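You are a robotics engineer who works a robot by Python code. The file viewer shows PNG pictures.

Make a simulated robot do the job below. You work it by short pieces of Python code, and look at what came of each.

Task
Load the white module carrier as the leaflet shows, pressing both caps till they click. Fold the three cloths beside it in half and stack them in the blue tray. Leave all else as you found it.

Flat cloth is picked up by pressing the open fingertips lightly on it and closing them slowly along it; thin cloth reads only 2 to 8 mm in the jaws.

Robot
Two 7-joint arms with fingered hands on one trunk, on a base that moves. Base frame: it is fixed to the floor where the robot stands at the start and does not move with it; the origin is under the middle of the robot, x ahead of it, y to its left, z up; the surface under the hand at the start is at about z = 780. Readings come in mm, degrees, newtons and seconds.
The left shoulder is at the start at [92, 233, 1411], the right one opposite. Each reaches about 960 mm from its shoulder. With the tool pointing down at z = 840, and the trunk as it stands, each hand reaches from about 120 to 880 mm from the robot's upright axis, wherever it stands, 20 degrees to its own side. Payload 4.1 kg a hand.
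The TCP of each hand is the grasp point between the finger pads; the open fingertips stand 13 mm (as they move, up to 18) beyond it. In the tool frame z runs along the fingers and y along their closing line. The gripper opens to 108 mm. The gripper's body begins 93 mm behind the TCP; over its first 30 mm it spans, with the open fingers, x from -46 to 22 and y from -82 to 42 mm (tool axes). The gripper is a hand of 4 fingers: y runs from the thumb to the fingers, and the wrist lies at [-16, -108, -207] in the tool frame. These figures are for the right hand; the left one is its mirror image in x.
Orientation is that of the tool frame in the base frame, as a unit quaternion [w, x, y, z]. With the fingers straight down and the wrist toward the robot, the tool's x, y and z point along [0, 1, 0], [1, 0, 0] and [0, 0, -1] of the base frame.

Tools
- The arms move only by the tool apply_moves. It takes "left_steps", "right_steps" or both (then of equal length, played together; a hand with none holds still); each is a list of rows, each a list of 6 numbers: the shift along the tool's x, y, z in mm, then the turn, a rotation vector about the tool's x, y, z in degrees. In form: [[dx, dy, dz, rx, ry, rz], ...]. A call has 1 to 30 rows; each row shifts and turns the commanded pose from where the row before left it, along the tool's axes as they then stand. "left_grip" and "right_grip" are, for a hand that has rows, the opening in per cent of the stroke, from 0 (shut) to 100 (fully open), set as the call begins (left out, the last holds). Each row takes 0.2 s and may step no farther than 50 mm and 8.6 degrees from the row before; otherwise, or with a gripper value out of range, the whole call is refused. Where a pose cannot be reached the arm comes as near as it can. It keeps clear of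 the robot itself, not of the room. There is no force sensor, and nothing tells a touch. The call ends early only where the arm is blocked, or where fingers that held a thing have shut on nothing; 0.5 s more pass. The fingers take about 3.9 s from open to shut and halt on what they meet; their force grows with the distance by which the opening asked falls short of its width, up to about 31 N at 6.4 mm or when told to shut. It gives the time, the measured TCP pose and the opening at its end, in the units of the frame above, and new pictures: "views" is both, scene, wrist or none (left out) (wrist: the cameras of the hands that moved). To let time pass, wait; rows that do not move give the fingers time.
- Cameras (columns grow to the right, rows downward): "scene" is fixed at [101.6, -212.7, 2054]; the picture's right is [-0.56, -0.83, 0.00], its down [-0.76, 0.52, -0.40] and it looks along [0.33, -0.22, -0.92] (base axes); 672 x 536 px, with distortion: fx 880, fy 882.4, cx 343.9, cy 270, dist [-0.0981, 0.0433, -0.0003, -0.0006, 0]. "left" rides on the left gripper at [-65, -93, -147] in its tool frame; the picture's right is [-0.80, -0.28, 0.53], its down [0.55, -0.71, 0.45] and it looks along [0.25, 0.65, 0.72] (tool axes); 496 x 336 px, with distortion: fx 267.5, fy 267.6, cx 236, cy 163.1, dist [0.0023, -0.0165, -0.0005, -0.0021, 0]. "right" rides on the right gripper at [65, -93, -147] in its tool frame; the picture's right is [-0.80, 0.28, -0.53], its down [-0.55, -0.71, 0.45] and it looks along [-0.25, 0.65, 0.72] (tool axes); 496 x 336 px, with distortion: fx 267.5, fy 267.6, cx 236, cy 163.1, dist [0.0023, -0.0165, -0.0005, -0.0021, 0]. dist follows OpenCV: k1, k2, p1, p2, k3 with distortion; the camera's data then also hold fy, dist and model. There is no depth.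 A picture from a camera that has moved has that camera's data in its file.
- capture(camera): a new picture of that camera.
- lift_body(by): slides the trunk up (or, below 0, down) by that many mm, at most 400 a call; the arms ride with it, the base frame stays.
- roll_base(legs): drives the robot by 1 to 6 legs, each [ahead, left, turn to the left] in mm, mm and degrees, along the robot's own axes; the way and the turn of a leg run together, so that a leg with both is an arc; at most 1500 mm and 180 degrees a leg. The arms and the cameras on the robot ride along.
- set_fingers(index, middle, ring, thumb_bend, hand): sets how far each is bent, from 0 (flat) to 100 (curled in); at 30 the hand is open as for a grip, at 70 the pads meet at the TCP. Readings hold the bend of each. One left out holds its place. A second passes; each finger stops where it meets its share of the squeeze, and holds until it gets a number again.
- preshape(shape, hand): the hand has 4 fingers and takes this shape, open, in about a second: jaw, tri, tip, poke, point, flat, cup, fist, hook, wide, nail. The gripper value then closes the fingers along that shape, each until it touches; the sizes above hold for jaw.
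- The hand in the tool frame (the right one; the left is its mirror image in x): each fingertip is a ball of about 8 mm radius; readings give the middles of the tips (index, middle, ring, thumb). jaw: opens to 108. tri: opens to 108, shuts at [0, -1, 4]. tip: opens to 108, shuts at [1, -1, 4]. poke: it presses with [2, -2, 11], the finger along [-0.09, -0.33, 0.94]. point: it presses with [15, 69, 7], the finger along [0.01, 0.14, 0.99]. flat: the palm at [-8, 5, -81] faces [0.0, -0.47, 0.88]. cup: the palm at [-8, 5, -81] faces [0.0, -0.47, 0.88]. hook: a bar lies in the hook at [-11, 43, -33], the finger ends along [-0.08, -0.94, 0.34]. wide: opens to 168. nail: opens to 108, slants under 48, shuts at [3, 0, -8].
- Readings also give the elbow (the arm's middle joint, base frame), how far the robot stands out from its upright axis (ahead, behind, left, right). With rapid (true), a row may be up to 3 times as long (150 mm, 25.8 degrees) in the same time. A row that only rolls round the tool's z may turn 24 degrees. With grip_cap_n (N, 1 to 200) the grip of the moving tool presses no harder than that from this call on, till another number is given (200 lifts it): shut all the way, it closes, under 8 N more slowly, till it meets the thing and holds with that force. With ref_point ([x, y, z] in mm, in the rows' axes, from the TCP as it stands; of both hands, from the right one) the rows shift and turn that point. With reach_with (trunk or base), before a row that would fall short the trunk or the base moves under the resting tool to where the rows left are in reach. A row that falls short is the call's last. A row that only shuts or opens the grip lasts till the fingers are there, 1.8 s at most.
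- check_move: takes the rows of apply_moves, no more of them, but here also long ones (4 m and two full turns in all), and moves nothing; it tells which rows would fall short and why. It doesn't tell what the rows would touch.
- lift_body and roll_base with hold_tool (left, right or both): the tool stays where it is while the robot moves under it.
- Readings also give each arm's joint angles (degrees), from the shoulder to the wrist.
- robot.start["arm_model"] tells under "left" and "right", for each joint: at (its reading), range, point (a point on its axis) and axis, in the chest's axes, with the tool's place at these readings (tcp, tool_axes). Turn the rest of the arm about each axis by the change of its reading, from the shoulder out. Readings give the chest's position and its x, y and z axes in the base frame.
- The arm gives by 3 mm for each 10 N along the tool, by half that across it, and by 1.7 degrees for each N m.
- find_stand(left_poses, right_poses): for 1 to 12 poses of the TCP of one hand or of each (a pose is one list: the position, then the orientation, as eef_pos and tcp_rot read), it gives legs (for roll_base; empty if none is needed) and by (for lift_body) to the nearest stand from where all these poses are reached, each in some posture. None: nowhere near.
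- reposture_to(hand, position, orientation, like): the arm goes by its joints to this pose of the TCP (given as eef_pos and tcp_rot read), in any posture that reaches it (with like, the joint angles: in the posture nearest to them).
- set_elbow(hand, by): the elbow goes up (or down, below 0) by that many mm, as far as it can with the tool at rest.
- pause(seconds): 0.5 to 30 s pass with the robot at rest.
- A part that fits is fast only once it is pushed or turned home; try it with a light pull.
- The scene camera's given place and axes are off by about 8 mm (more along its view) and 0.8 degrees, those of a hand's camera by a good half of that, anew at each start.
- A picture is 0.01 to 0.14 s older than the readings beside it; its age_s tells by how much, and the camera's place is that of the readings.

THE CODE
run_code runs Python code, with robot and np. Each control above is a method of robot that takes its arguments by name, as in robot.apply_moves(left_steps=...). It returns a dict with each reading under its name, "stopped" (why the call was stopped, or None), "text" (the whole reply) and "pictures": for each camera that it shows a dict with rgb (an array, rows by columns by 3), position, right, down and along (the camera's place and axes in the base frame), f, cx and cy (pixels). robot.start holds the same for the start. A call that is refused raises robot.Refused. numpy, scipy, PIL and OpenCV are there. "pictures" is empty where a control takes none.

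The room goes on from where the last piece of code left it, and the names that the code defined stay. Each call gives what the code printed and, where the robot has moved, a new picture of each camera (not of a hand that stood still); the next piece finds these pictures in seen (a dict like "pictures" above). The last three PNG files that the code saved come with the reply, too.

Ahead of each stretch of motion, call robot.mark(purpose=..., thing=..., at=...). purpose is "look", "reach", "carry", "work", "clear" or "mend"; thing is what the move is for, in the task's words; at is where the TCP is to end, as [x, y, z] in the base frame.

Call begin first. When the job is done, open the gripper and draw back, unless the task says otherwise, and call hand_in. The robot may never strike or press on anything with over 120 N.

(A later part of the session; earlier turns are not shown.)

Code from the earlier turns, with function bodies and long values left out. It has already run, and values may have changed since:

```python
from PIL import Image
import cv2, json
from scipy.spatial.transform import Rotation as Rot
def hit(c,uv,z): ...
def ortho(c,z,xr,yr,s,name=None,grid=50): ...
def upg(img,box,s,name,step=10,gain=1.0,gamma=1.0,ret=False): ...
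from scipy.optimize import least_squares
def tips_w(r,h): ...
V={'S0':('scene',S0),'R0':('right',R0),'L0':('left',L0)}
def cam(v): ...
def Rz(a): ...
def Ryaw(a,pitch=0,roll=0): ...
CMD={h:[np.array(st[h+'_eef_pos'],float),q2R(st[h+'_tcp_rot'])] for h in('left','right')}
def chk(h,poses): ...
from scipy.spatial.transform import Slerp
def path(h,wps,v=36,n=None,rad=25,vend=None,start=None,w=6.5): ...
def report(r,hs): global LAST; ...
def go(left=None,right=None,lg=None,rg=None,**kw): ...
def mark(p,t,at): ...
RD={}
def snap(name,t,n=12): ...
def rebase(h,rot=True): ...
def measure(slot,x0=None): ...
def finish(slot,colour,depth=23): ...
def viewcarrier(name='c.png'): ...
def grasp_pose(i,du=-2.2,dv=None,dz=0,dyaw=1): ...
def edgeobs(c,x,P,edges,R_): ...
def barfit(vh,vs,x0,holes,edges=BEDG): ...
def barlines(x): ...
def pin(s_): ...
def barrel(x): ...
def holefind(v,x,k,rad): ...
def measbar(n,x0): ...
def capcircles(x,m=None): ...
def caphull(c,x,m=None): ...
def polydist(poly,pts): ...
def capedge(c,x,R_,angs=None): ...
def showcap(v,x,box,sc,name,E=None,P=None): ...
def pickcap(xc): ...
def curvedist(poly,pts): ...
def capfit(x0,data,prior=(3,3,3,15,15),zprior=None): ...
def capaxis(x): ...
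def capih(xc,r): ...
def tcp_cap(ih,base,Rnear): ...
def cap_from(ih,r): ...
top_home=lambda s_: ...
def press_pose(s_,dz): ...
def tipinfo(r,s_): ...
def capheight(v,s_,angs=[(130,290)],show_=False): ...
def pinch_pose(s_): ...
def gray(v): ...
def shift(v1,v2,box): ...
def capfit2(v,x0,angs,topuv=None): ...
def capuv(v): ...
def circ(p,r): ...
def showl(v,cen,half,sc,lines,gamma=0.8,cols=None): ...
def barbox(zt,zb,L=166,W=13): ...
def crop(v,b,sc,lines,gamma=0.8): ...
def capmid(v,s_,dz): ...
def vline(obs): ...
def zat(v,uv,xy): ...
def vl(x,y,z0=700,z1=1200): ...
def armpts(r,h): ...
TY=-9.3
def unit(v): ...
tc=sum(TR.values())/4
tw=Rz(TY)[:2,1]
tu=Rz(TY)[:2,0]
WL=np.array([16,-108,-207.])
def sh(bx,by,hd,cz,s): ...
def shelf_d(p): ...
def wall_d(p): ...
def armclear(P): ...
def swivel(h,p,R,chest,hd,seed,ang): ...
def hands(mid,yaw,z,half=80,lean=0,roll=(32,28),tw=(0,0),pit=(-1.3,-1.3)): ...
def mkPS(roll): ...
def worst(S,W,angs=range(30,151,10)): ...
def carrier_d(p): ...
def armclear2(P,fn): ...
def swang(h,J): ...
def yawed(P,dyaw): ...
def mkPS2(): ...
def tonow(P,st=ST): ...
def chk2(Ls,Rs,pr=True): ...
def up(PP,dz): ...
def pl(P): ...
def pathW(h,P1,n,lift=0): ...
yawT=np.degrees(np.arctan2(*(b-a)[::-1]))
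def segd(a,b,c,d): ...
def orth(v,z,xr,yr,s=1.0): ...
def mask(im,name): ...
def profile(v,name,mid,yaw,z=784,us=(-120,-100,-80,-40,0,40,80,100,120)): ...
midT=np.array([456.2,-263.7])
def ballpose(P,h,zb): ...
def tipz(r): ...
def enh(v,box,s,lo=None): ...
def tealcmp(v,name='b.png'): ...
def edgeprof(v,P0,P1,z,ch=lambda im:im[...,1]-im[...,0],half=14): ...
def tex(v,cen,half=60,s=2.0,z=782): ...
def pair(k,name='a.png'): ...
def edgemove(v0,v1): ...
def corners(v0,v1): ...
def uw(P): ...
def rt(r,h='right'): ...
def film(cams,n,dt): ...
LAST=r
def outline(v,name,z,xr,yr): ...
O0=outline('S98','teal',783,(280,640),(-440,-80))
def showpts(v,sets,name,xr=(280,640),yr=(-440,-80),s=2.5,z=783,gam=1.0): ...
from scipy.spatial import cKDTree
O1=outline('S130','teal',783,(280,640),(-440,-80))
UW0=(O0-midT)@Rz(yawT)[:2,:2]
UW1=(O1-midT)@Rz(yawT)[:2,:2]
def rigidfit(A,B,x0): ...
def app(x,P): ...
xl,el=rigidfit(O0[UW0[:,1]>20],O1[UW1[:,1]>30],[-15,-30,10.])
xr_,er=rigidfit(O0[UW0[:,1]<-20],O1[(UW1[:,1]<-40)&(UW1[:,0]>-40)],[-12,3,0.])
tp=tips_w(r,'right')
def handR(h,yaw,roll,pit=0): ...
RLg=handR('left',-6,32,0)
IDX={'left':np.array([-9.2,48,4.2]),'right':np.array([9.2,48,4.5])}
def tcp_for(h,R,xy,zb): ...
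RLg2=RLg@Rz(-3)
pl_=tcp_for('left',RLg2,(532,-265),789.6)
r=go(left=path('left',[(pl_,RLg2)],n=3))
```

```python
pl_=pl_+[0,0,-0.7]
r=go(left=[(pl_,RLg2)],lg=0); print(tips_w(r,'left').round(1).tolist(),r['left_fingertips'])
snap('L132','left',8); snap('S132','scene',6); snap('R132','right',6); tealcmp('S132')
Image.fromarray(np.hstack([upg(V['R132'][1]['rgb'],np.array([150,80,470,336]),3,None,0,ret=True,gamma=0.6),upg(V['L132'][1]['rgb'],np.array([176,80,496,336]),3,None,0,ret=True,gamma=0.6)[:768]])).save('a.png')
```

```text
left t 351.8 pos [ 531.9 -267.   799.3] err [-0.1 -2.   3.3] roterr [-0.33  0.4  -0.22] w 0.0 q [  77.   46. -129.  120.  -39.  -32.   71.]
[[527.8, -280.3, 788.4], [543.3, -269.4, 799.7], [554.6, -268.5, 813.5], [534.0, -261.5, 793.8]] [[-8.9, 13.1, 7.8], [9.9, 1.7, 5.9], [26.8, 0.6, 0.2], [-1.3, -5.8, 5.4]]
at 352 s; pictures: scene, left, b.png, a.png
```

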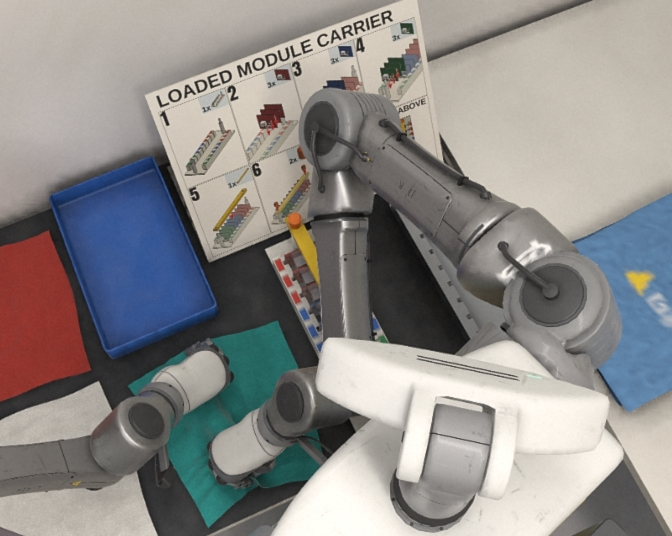

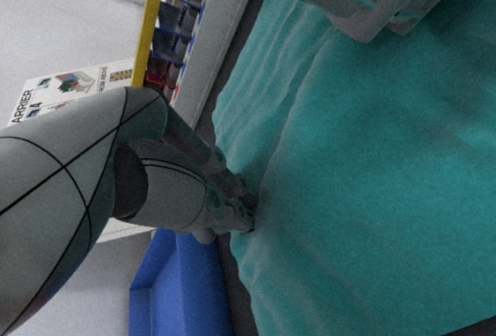

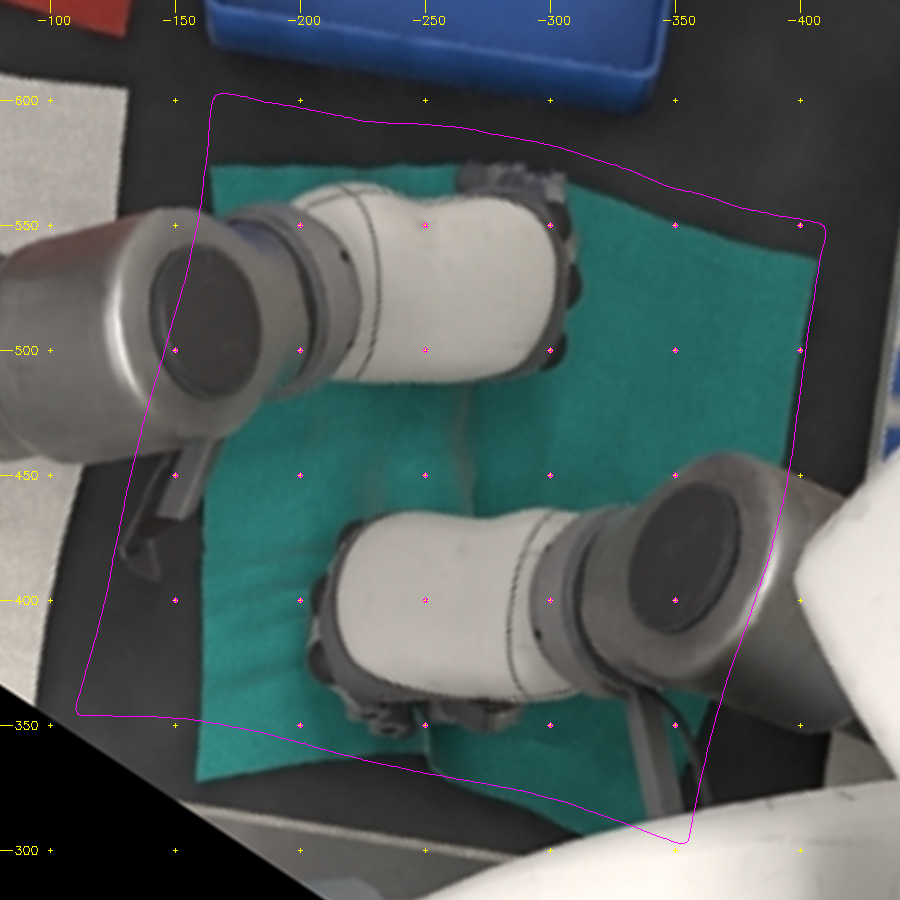

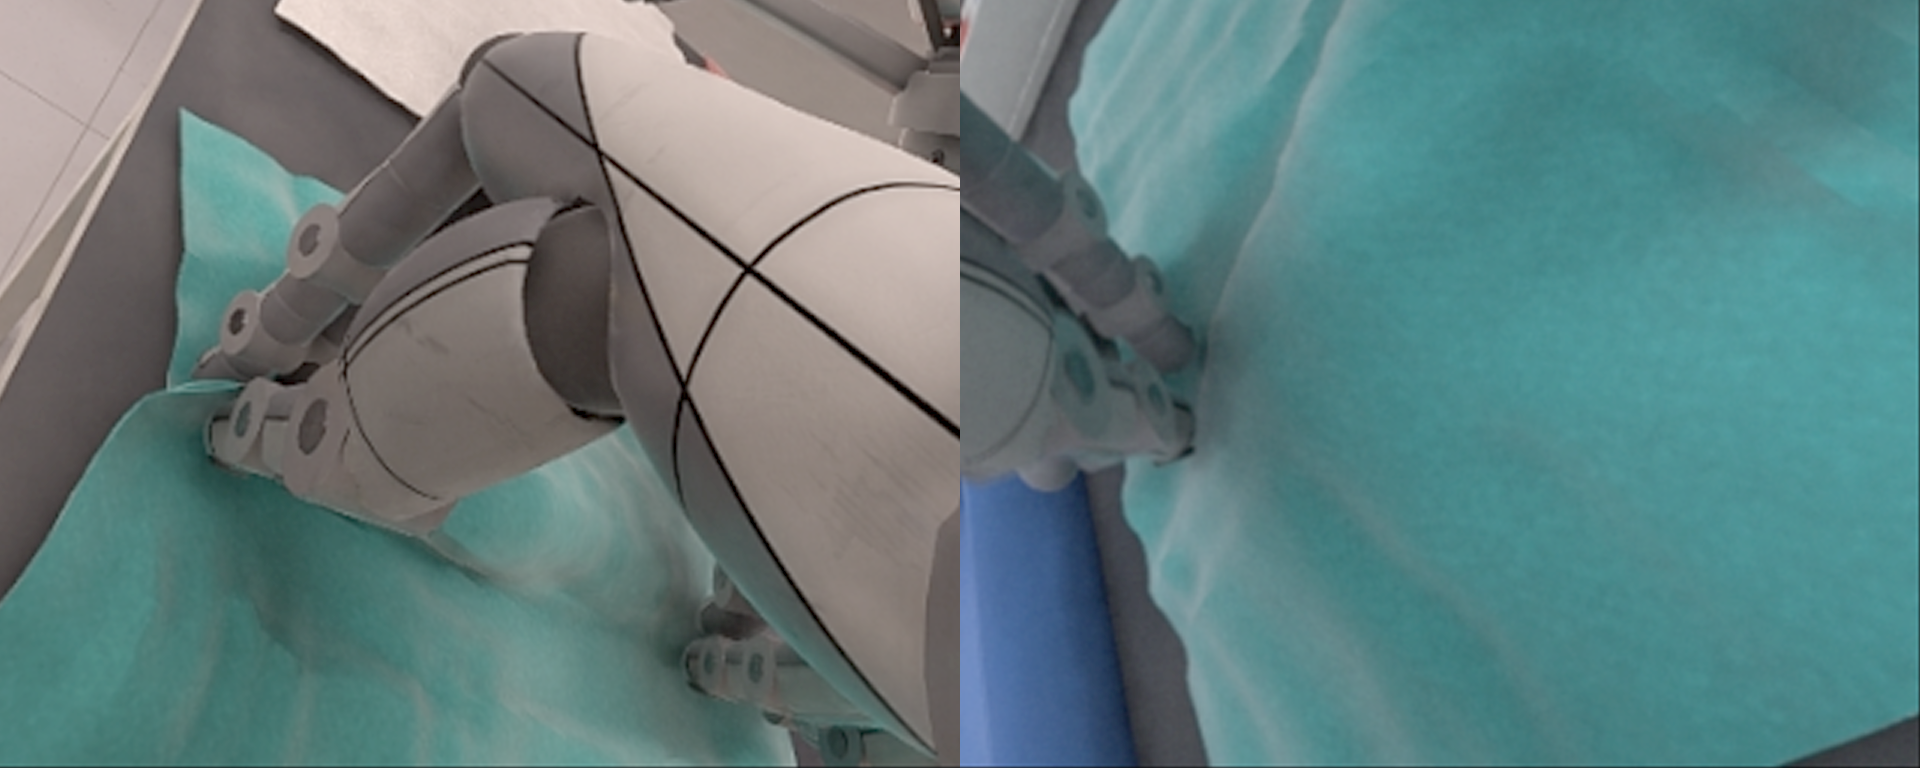

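```python
RLu=handR('left',-12,0,0.3)
IDX={'left':np.array([0,58,4.3]),'right':np.array([0,58,4.4])}
pl_=tcp_for('left',RLu,(537,-275),797); SL=armpts(LAST,'left')[1]
print(pl_,swang('left',armpts(LAST,'left')),[round(worst(SL,pl_+RLu@WL,(a_,))) for a_ in (90,105,120,135)])
rebase('left',False)
Lp=path('left',[(CMD['left'][0]+[2,-3,12],CMD['left'][1]),(pl_+[0,0,12],RLu),(pl_,RLu)],n=15,rad=6)
print(chk('left',Lp)[:200])
if worst(SL,pl_+RLu@WL,(105,120,135))>20:
    mark('mend','teal cloth',pl_+[0,0,-7])
    r=go(left=Lp,lg=97); print(tips_w(r,'left').round(1).tolist(),r['left_elbow'],round(armclear(armpts(r,'left'))))
    snap('L133','left',8); snap('S133','scene',4)
```

```text
[ 537.  -275.   801.6] 121.03456887932144 [67, 50, 60, 98]
every row is in reach
left fingertips at the last pose, as now bent (base frame): [[527.0, -278.0, 792.0], [550.0, -265.0, 800.0], [564.0, -278.0, 798.0], [534.0, -274.0, 796.0]]
left t 357.6 pos [ 537.3 -272.1  798.7] err [ 0.3  2.9 -2.9] roterr [0.19 0.29 0.05] w 103.9 q [  88.   40. -129.  105.  -18.   13.   75.]
[[516.7, -329.3, 794.7], [533.1, -332.9, 793.4], [551.3, -337.2, 797.8], [556.2, -215.4, 796.8]] [502.0, 57.0, 1245.0] 69
at 358 s; pictures: scene, left
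```

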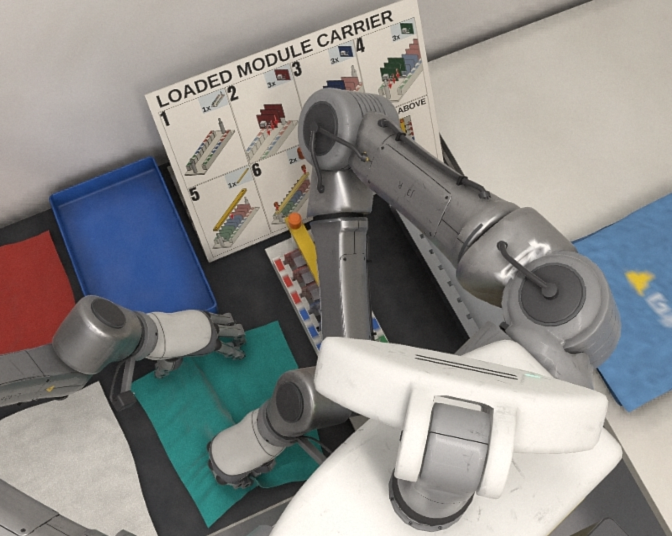

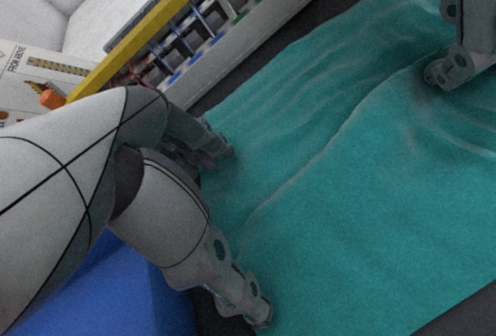

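```python
rebase('left',False)
pl_=np.array([537,-274,793.8])
mark('work','teal cloth',[541,-256,793.8])
r=go(left=path('left',[(pl_,RLu)],n=3)); print(tips_w(r,'left').round(1).tolist(),r['chest position'])
```

```text
left t 358.7 pos [ 536.9 -275.1  793.5] err [-0.1 -1.1 -0.3] roterr [0.19 0.29 0.05] w 103.7 q [  87.   40. -129.  105.  -18.   12.   75.]
[[516.3, -332.3, 789.5], [532.9, -334.3, 789.2], [550.9, -340.2, 792.6], [555.8, -218.4, 791.6]] [106.0, -362.8, 1219.4]
at 359 s; pictures: scene, left
```

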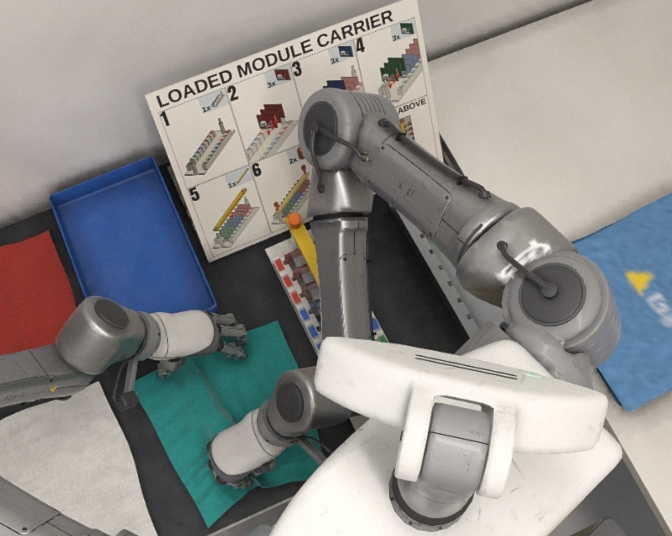

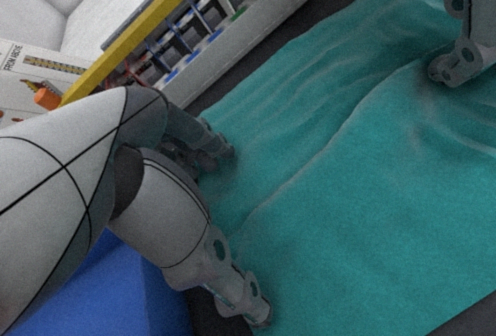

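```python
pa=np.array([537,-274,793.2]); pb=np.array([541,-256,793.2])
rows=[(pa,RLu)]+[(pa+(pb-pa)*t,RLu) for t in np.linspace(0,1,14)[1:]]+[(pb,RLu)]*6
r=go(left=rows,lg=0); print(tips_w(r,'left').round(1).tolist(),r['left_fingertips'])
snap('L134','left',8); snap('S134','scene',6); snap('R134','right',6); tealcmp('S134')
Image.fromarray(np.hstack([upg(V['R134'][1]['rgb'],np.array([150,80,470,336]),3,None,0,ret=True,gamma=0.6),upg(V['L134'][1]['rgb'],np.array([176,40,496,296]),3,None,0,ret=True,gamma=0.6)[:768]])).save('a.png')
```

```text
left t 367.4 pos [ 540.6 -257.4  794.3] err [-0.4 -1.4  1.1] roterr [0.19 0.29 0.05] w 0.0 q [  87.   42. -129.  104.  -18.   14.   74.]
[[530.7, -259.5, 790.0], [548.8, -263.0, 788.5], [566.9, -262.1, 794.4], [540.7, -249.6, 791.3]] [[-9.3, 4.2, 4.2], [9.2, 3.8, 5.8], [26.7, -0.9, 0.0], [-1.5, -7.6, 3.1]]
at 367 s; pictures: scene, left, b.png, a.png
```

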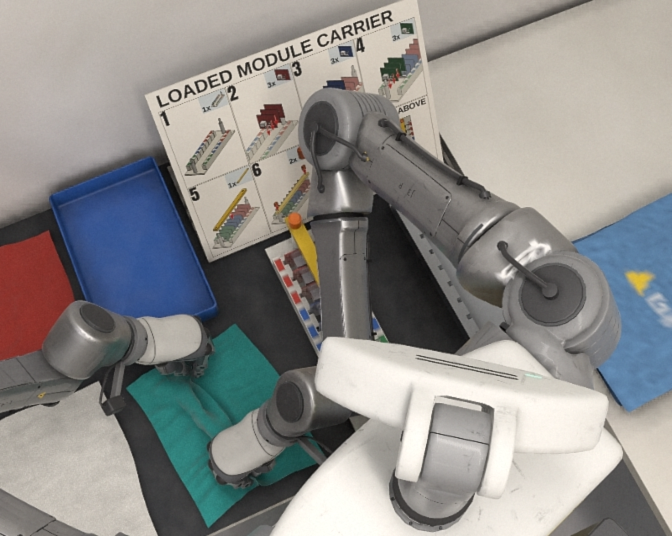

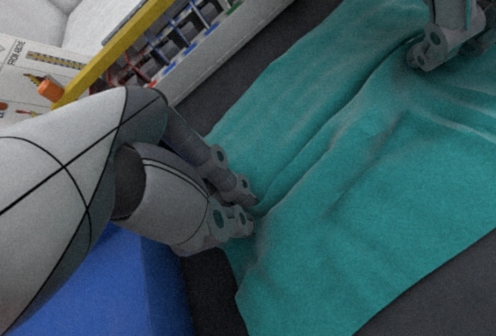

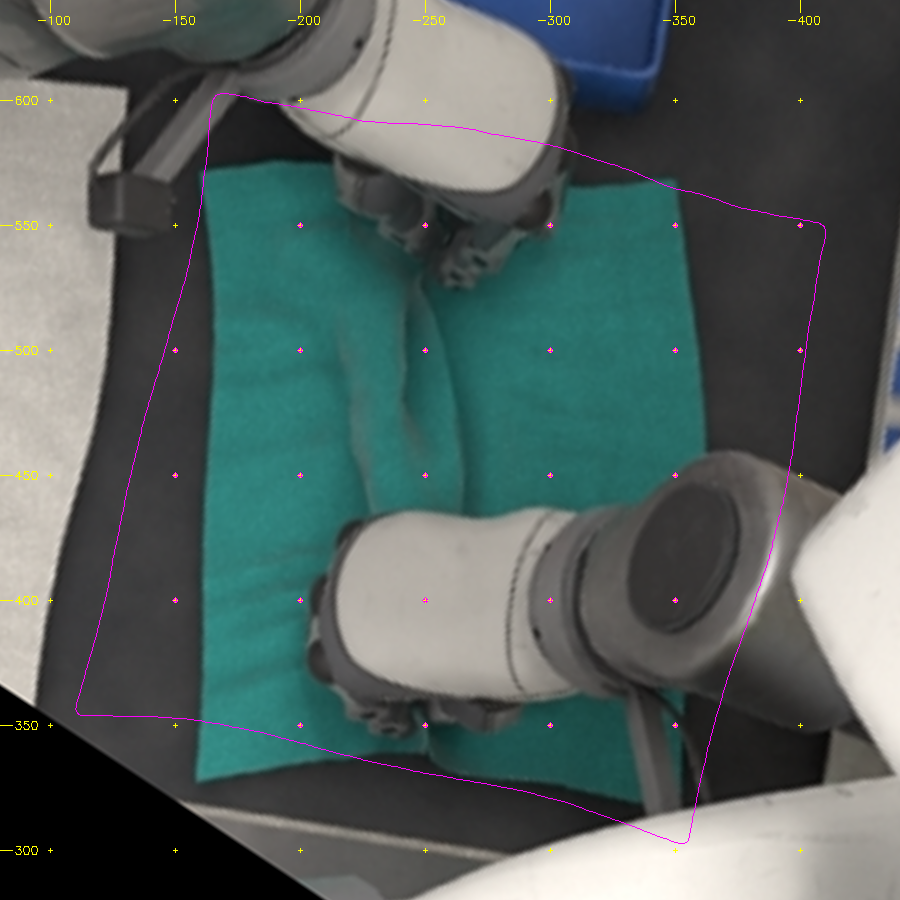

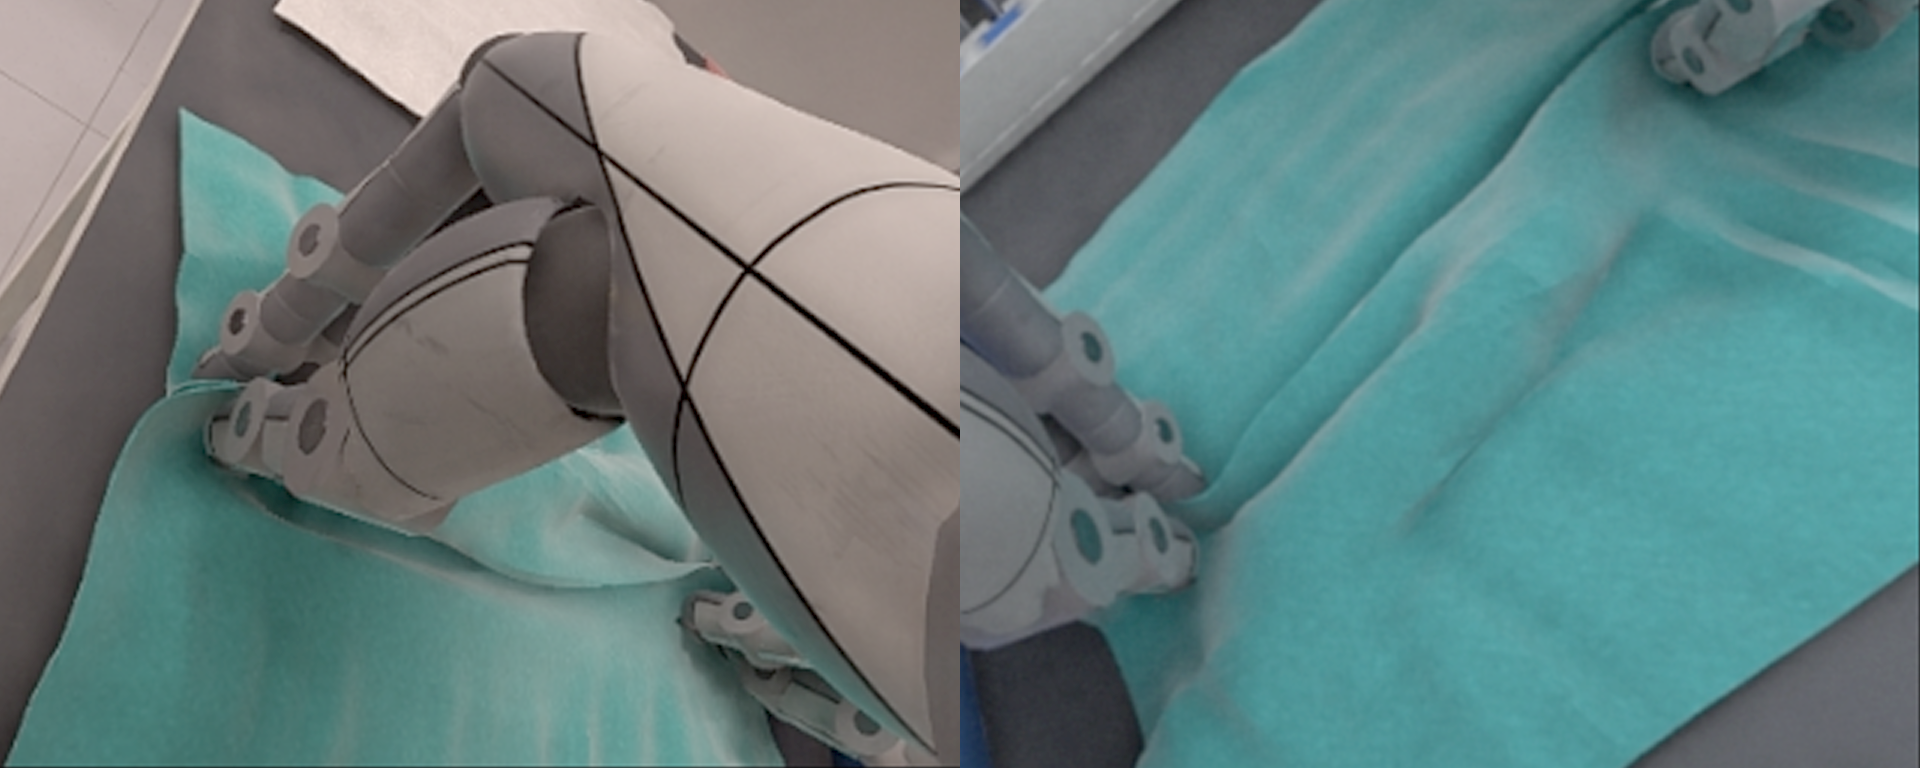

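```python
RRu=CMD['right'][1]
pl0=CMD['left'][0].copy(); pr0=CMD['right'][0].copy(); print(np.linalg.norm(pl0-pr0))
mark('work','teal cloth',(pl0+pr0)/2+[20,0,65])
dz=np.array([12,0,65.])
r=go(left=path('left',[(pl0+dz+[2,0,0],RLu)],n=8),right=path('right',[(pr0+dz,RRu)],n=8))
snap('L135','left',6); snap('S135','scene',6); snap('R135','right',6)
print(r['left_fingertips'],r['right_fingertips'])
def big(k,name='a.png',g=0.65):
    Image.fromarray(np.vstack([upg(V[f'R{k}'][1]['rgb'],np.array([0,0,496,336]),2,None,0,ret=True,gamma=g),upg(V[f'L{k}'][1]['rgb'],np.array([0,0,496,336]),2,None,0,ret=True,gamma=g)])).save(name)
big(135); tealcmp('S135')
```

```text
181.48317185832
left t 369.5 pos [ 554.5 -256.1  858.1] err [-0.5 -0.1 -0.1] roterr [0.19 0.29 0.05] w 0.0 q [  95.   45. -129.  108.  -18.   18.   79.]
right t 369.5 pos [ 371.7 -244.   858.2] err [-0.17  0.71  0.05] roterr [ 0.42 -0.05 -0.47] w 0.0 q [  81.   24. -119.  141.    5.  -63.   92.]
[[-9.3, 4.2, 4.2], [9.2, 3.8, 5.8], [26.7, -0.9, 0.0], [-1.5, -7.6, 3.1]] [[10.2, 1.9, 4.2], [-7.9, 3.5, 4.3], [-27.3, 0.2, 1.1], [0.4, -8.4, 2.5]]
at 369 s; pictures: scene, right, left, a.png, b.png
```

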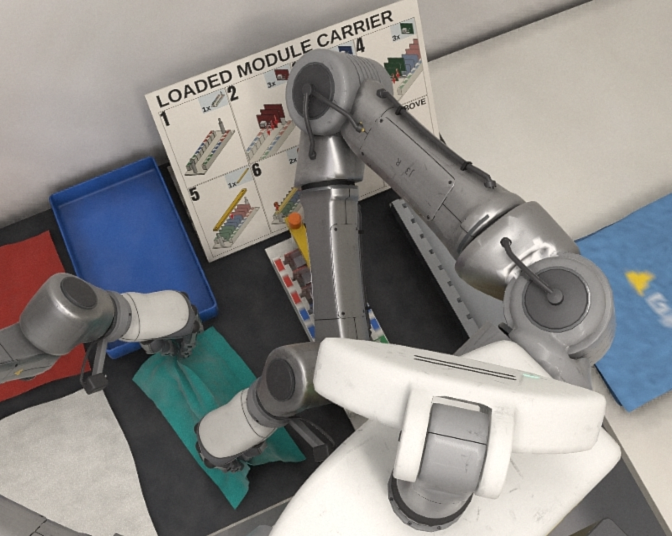

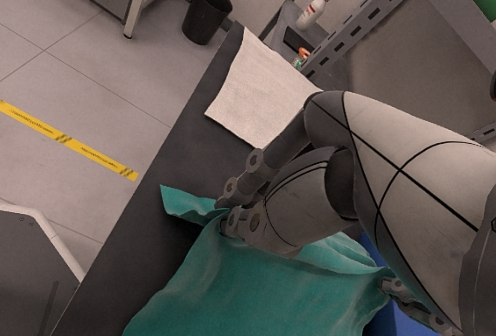

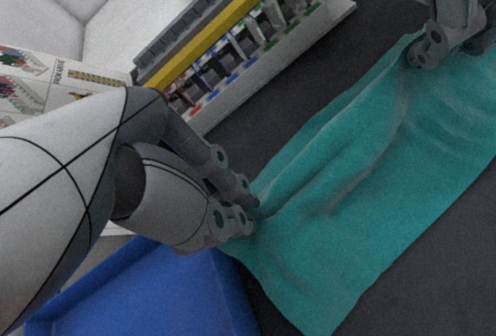

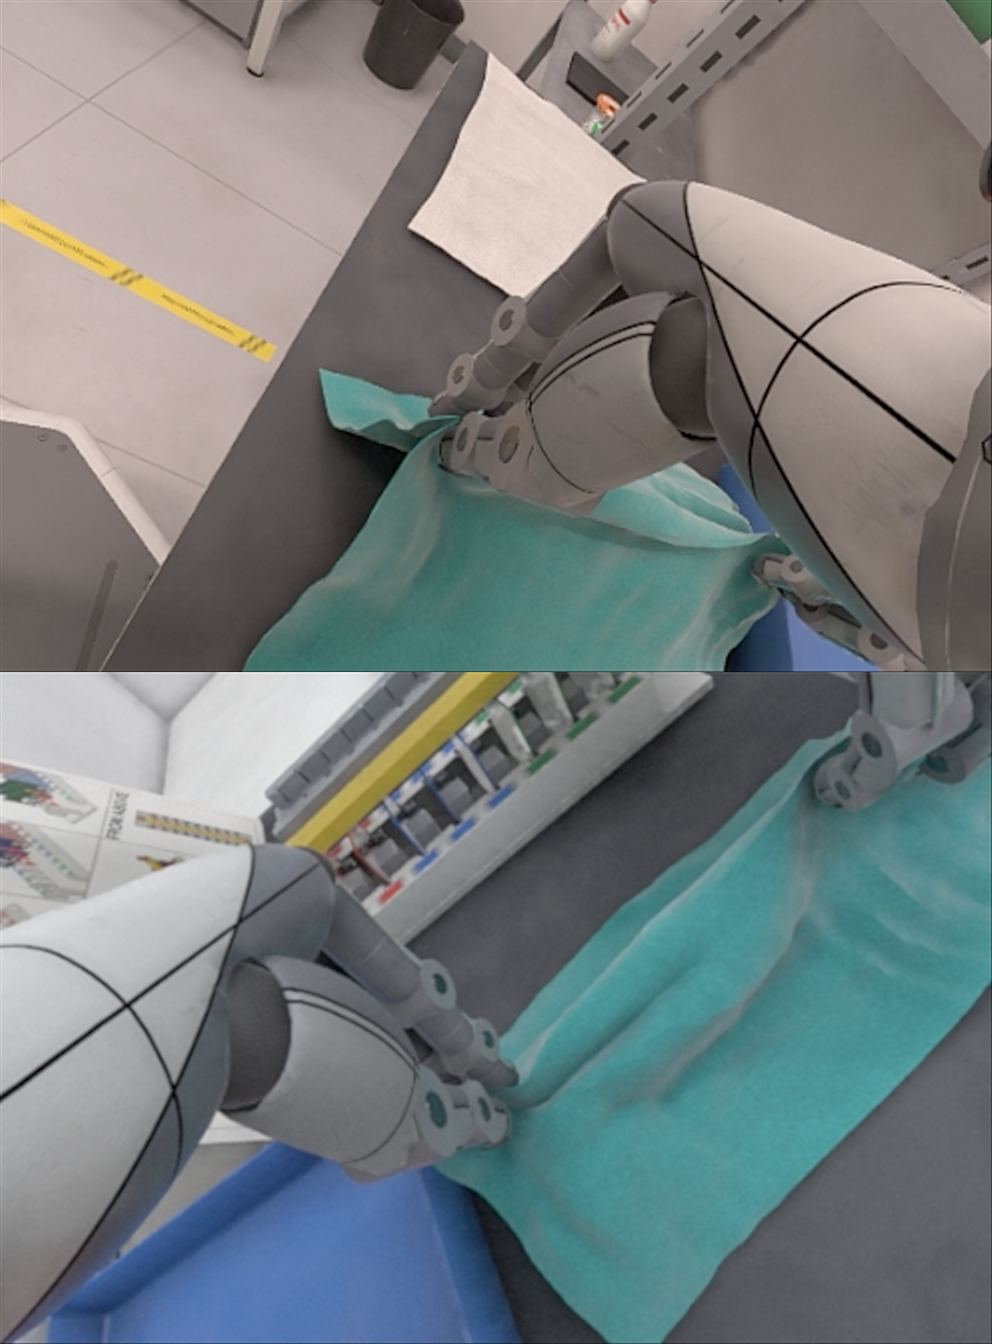

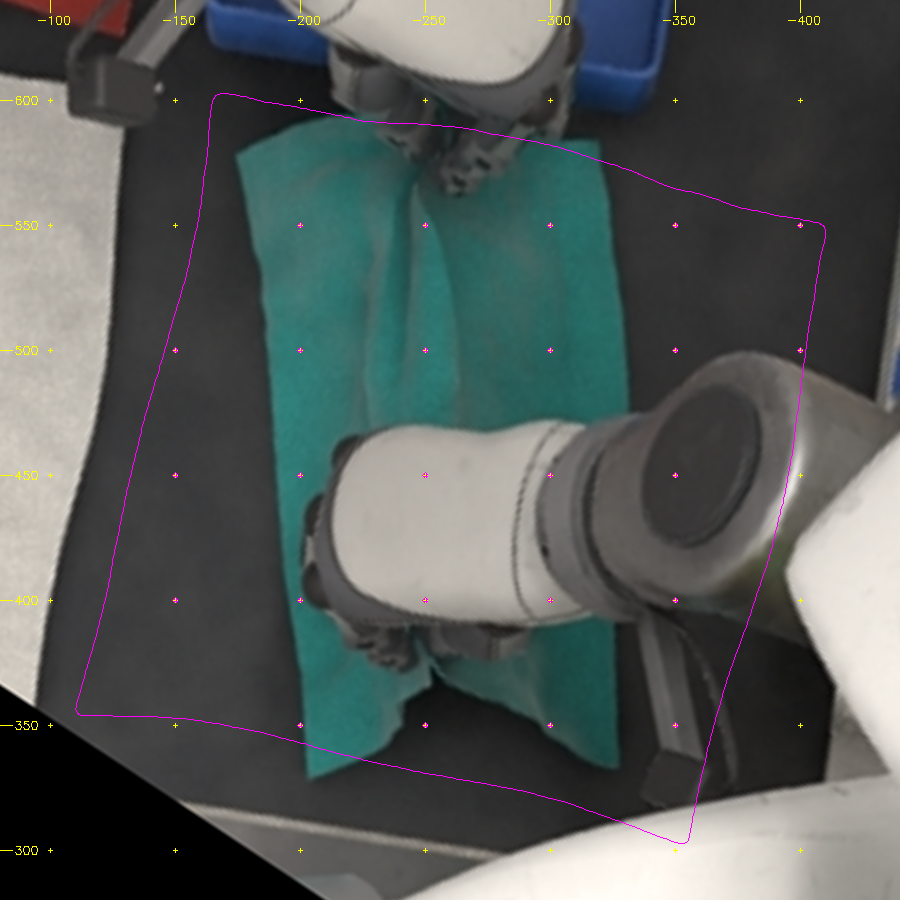

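```python
TRP=dict(cx=tc[0],cy=tc[1],yaw=TY,L=141,W=86.5,z=816,Li=136,Wi=81.5,zf=783)
def rect(L,W,z,P=None):
    P=P or TRP; return np.array([[a*L,b*W,0] for a,b in [(-1,-1),(-1,1),(1,1),(1,-1),(-1,-1)]])@Rz(P['yaw']).T+[P['cx'],P['cy'],z]
Ls=[rect(TRP['L'],TRP['W'],TRP['z']),rect(TRP['Li'],TRP['Wi'],TRP['zf'])]
Image.fromarray(np.hstack([crop('S98',[40,145,230,370],4,Ls,0.8)[:900],crop('L65',[300,0,496,300],3,Ls,0.8)[:900]])).save('a.png')
Image.fromarray(np.hstack([crop('L110',[230,190,430,336],4,Ls,0.7),crop('R66',[60,20,260,166],4,Ls,0.7)])).save('b.png')
print(tc)
```

```text
[ 751.5  -272.75]
at 369 s; pictures: a.png, b.png
```

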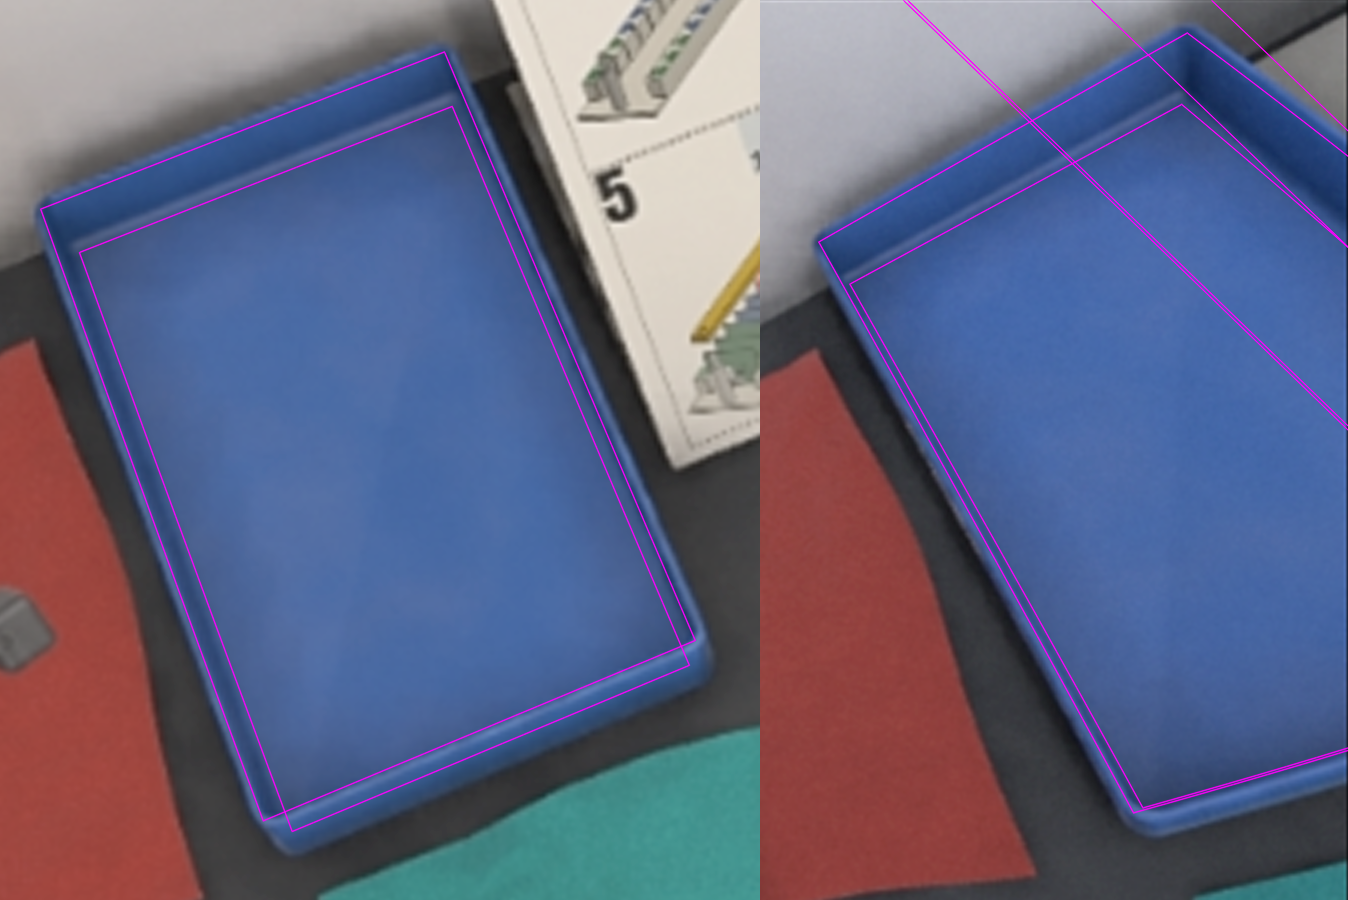

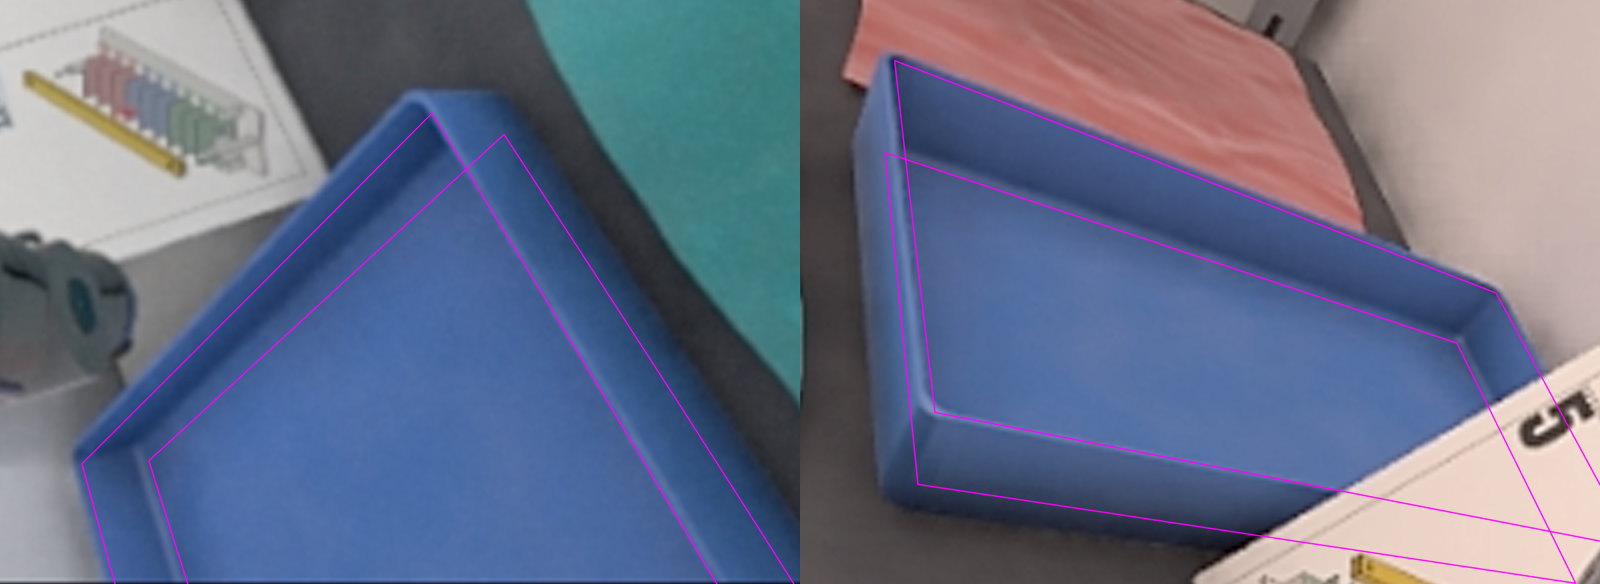

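```python
snap('S140','scene'); snap('R140','right'); snap('L140','left')
print(LAST['text'])
Image.fromarray(upg(V['S140'][1]['rgb'],np.array([0,0,672,536]),2,None,0,ret=True,gamma=0.8)).save('s.png')
big(140)
print(TRP,tc,tu,tw)
```

```text
time_s: 369.5
left_eef_pos: [554.5, -256.1, 858.1]
left_tcp_rot: [-0.004, 0.995, -0.105, 0.003]
left_gripper_width: 0.0
left_shape: jaw
left_bend: [70.0, 70.0, 72.0, 70.0]
left_fingertips: [[-9.3, 4.2, 4.2], [9.2, 3.8, 5.8], [26.7, -0.9, 0.0], [-1.5, -7.6, 3.1]]
left_joint angles: [94.6, 45.1, -128.7, 107.7, -18.4, 18.5, 78.8]
left_elbow: [489.0, 72.0, 1295.0]
right_eef_pos: [371.7, -244.0, 858.2]
right_tcp_rot: [0.001, 0.108, 0.994, 0.005]
right_gripper_width: 0.0
right_shape: jaw
right_bend: [70.0, 71.0, 71.0, 71.0]
right_fingertips: [[10.2, 1.9, 4.2], [-7.9, 3.5, 4.3], [-27.3, 0.2, 1.1], [0.4, -8.4, 2.5]]
right_joint angles: [81.3, 23.5, -119.3, 140.9, 5.2, -63.2, 91.7]
right_elbow: [601.0, -569.0, 1170.0]
left joints allow a turn about the tool's z of: [280.0, -130.0]
right joints allow a turn about the tool's z of: [30.0, -120.0]
trunk travel left (down, up): [-726.0, 214.0]
robot x, y, heading: [102.1, -362.9, 7.7]
stands out: [560.0, 290.0, 460.0, 350.0]
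chest position: [106.4, -362.4, 1217.6]
chest axes: [[0.9912, 0.1325, -0.0041], [-0.1325, 0.9912, -0.0006], [0.004, 0.0012, 1.0]]
{'cx': np.float64(751.5), 'cy': np.float64(-272.75), 'yaw': -9.3, 'L': 141, 'W': 86.5, 'z': 816, 'Li': 136, 'Wi': 81.5, 'zf': 783} [ 751.5  -272.75] [ 0.99 -0.16] [0.16 0.99]
at 369 s; pictures: s.png, a.png
```

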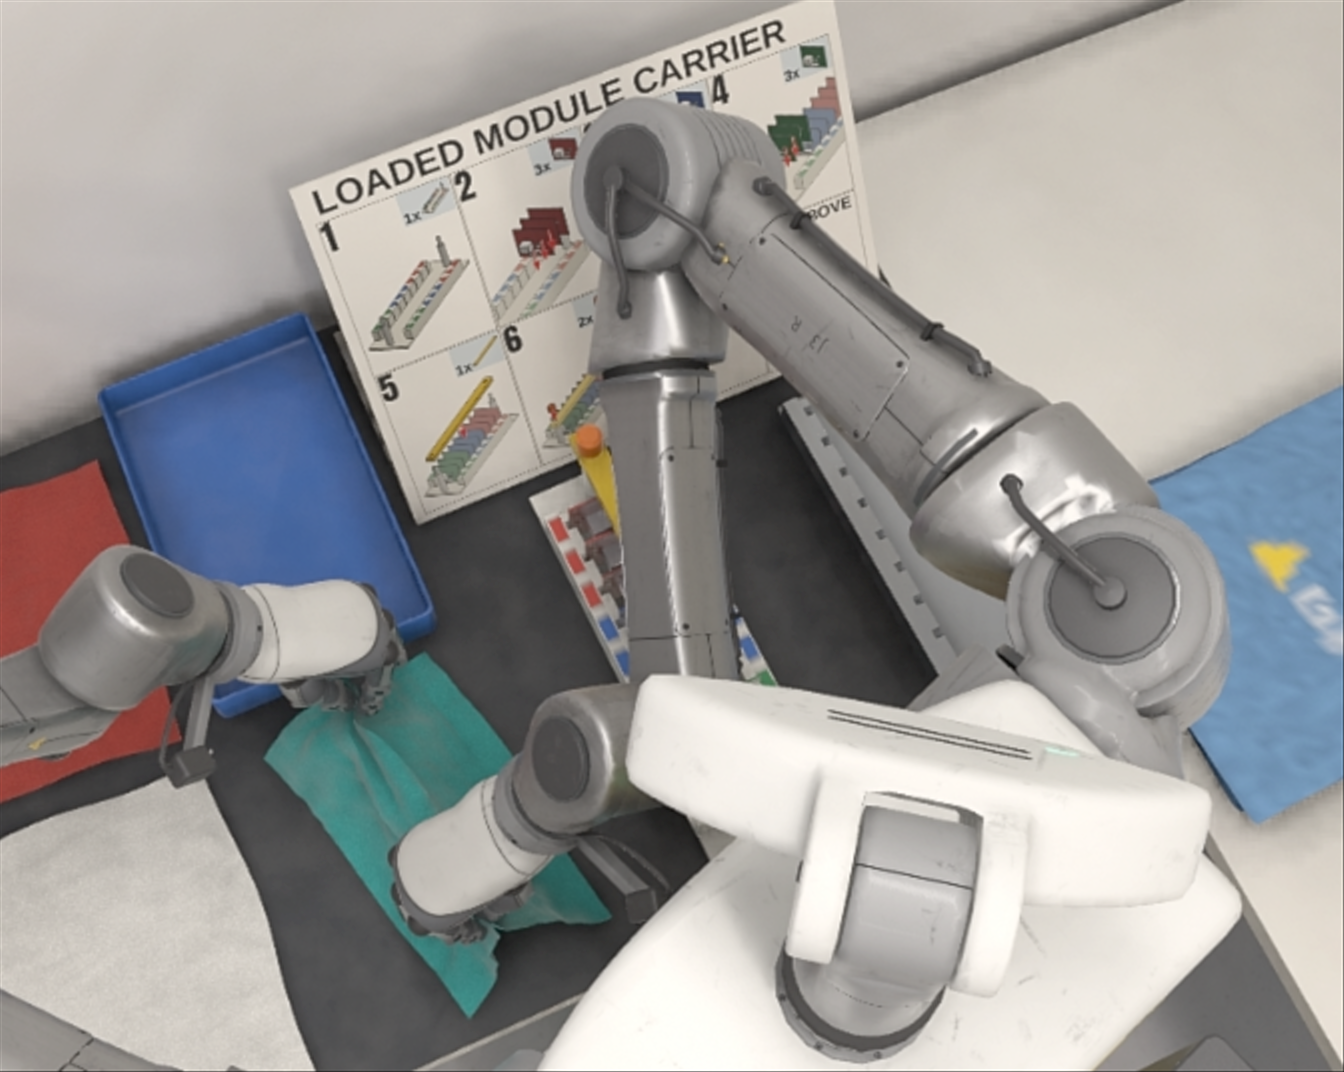

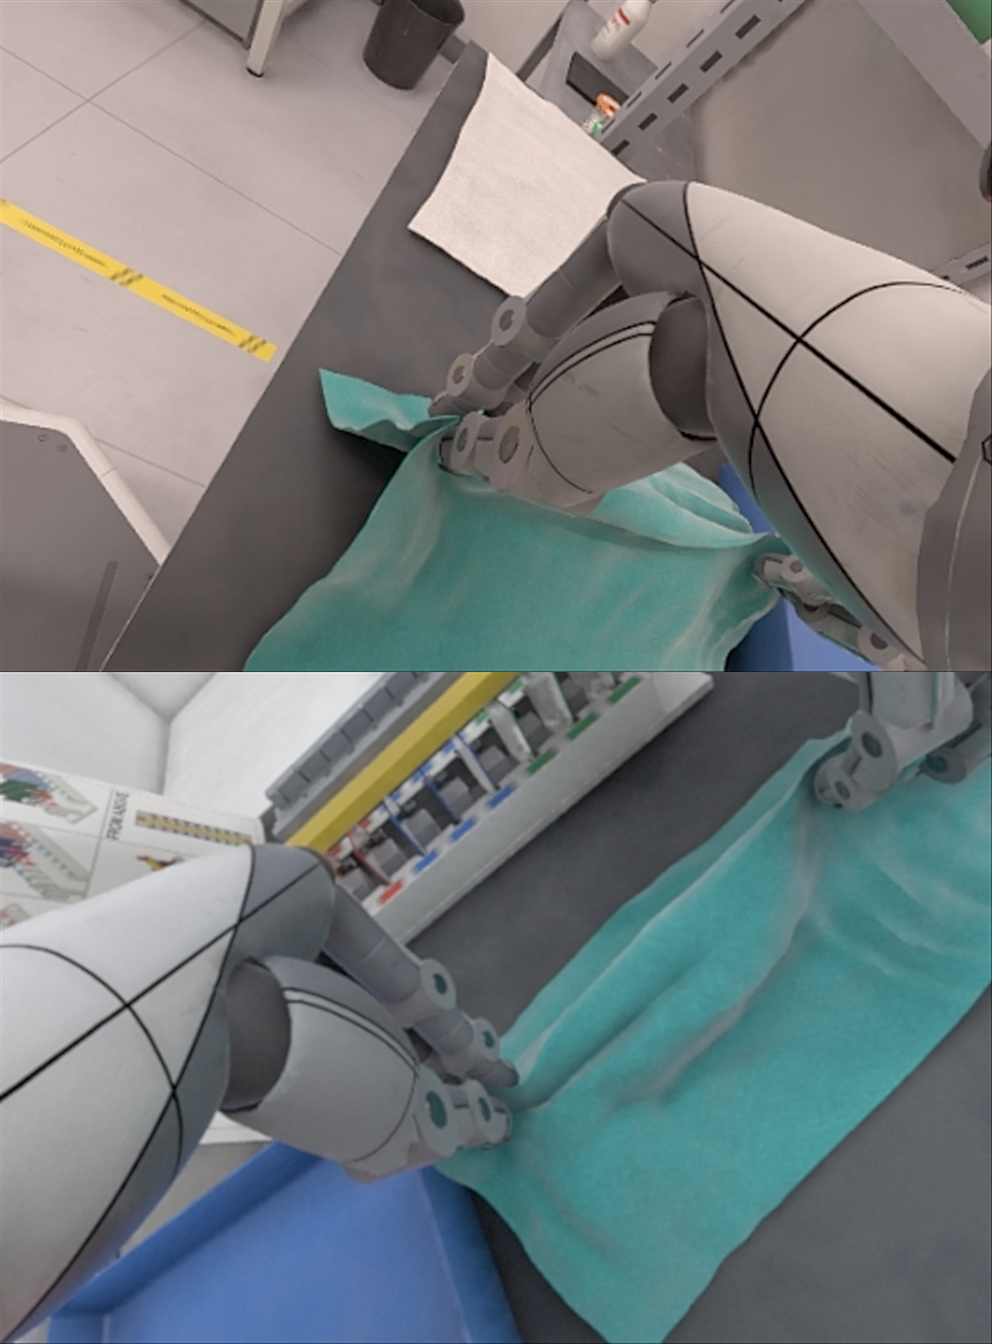

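```python
def T2(u,w,z): return np.r_[tc+u*tu+w*tw,z]
def toT(p): 
    d=np.asarray(p)[...,:2]-tc; return np.stack([d@tu,d@tw],-1)
def duo(wps,v=30,n=None,rad=25,start=None):
    """wps: list of ((pL,RL),(pR,RR)); both hands share one progress parameter."""
    st=start or (tuple(CMD['left']),tuple(CMD['right']))
    W=[st]+list(wps)
    P=np.array([np.r_[a[0],b[0]] for a,b in W],float)
    RL=[a[1] for a,b in W]; RR=[b[1] for a,b in W]
    def ang(A,B): return np.degrees(Rot.from_matrix(A.T@B).magnitude())*v/6.5
    seg=np.array([max(np.linalg.norm(P[i+1,:3]-P[i,:3]),np.linalg.norm(P[i+1,3:]-P[i,3:]),ang(RL[i],RL[i+1]),ang(RR[i],RR[i+1]),1e-3) for i in range(len(P)-1)])
    S=np.r_[0,np.cumsum(seg)]; L=S[-1]
    lin=lambda s: np.array([np.interp(s,S,P[:,k]) for k in range(6)])
    def pos(s):
        for i in range(1,len(P)-1):
            r=min(rad,seg[i-1]*0.5,seg[i]*0.5)
            if abs(s-S[i])<r:
                t=(s-S[i]+r)/(2*r); return (1-t)**2*lin(S[i]-r)+2*t*(1-t)*P[i]+t*t*lin(S[i]+r)
        return lin(s)
    sL=Slerp(S,Rot.from_matrix(np.array(RL))); sR=Slerp(S,Rot.from_matrix(np.array(RR)))
    def prof(n):
        k=np.arange(n)+0.5; ramp=min(3,n/2)
        vv=np.minimum(1,np.minimum((k+0.3)/ramp,(n-k+0.1)/(ramp*1.3))); return vv/vv.sum()*L
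    if n is None:
        n=1
        while prof(n).max()>v: n+=1
    ss=np.clip(np.cumsum(prof(n)),0,L); ss[-1]=L
    return [(pos(s)[:3],sL(s).as_matrix()) for s in ss],[(pos(s)[3:],sR(s).as_matrix()) for s in ss]
def both(mid,yaw,half,rl=0,rr=0,pl=0,pr=0):
    u=Rz(yaw)[:,0]; m=np.array(mid,float)
    return (m+half*u,handR('left',yaw,rl,pl)),(m-half*u,handR('right',yaw,rr,pr))
m0=(CMD['left'][0]+CMD['right'][0])/2; d0=CMD['left'][0]-CMD['right'][0]; print(m0,np.degrees(np.arctan2(d0[1],d0[0])),np.linalg.norm(d0),toT(m0))
H=91.7
wp=[both(m0+[12,40,84],-5,H,0,0), both(T2(-120,100,948),TY,H,10,0), both(T2(0,112,938),TY,H,21,0)]
Lp,Rp=duo(wp,v=28,rad=35)
print(len(Lp))
for a,b in zip(Lp,Rp): print(a[0].round(),b[0].round(),np.linalg.norm(a[0]-b[0]).round(1))
chk2(Lp,Rp)
lay=[both(T2(0,108,908),TY,H,21,0),both(T2(0,55,888),TY,H,21,0),both(T2(0,10,842),TY,H,21,0),both(T2(0,-18,812),TY,H,21,0),both(T2(0,-32,803),TY,H,21,0)]
L2,R2=duo(lay,v=40,start=(Lp[-1],Rp[-1]))
chk2(Lp[::2]+L2,Rp[::2]+R2)
```

```text
[ 463.43 -250.36  858.17] -3.526447145266999 183.4793431146891 [-287.9   -24.45]
18
[ 556. -253.  865.] [ 373. -242.  864.] 183.5
[ 558. -247.  879.] [ 375. -234.  879.] 183.4
[ 561. -237.  901.] [ 378. -223.  901.] 183.4
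[ 566. -226.  923.] [ 383. -211.  923.] 183.4
[ 578. -217.  938.] [ 395. -201.  938.] 183.4
[ 598. -209.  943.] [ 416. -191.  943.] 183.3
[ 623. -202.  944.] [ 441. -182.  944.] 183.3
[ 648. -195.  945.] [ 467. -173.  945.] 183.3
[ 674. -188.  946.] [ 492. -164.  946.] 183.3
[ 699. -181.  947.] [ 517. -155.  947.] 183.3
[ 724. -175.  947.] [ 543. -147.  947.] 183.4
[ 749. -172.  947.] [ 568. -142.  947.] 183.4
[ 776. -172.  945.] [ 595. -142.  945.] 183.4
[ 803. -173.  943.] [ 622. -144.  943.] 183.4
[ 827. -175.  941.] [ 646. -145.  941.] 183.4
[ 845. -176.  939.] [ 664. -146.  939.] 183.4
[ 856. -177.  938.] [ 675. -147.  938.] 183.4
[ 860. -177.  938.] [ 679. -147.  938.] 183.4
every row is in reach
every row is in reach
at 369 s; pictures: scene
```

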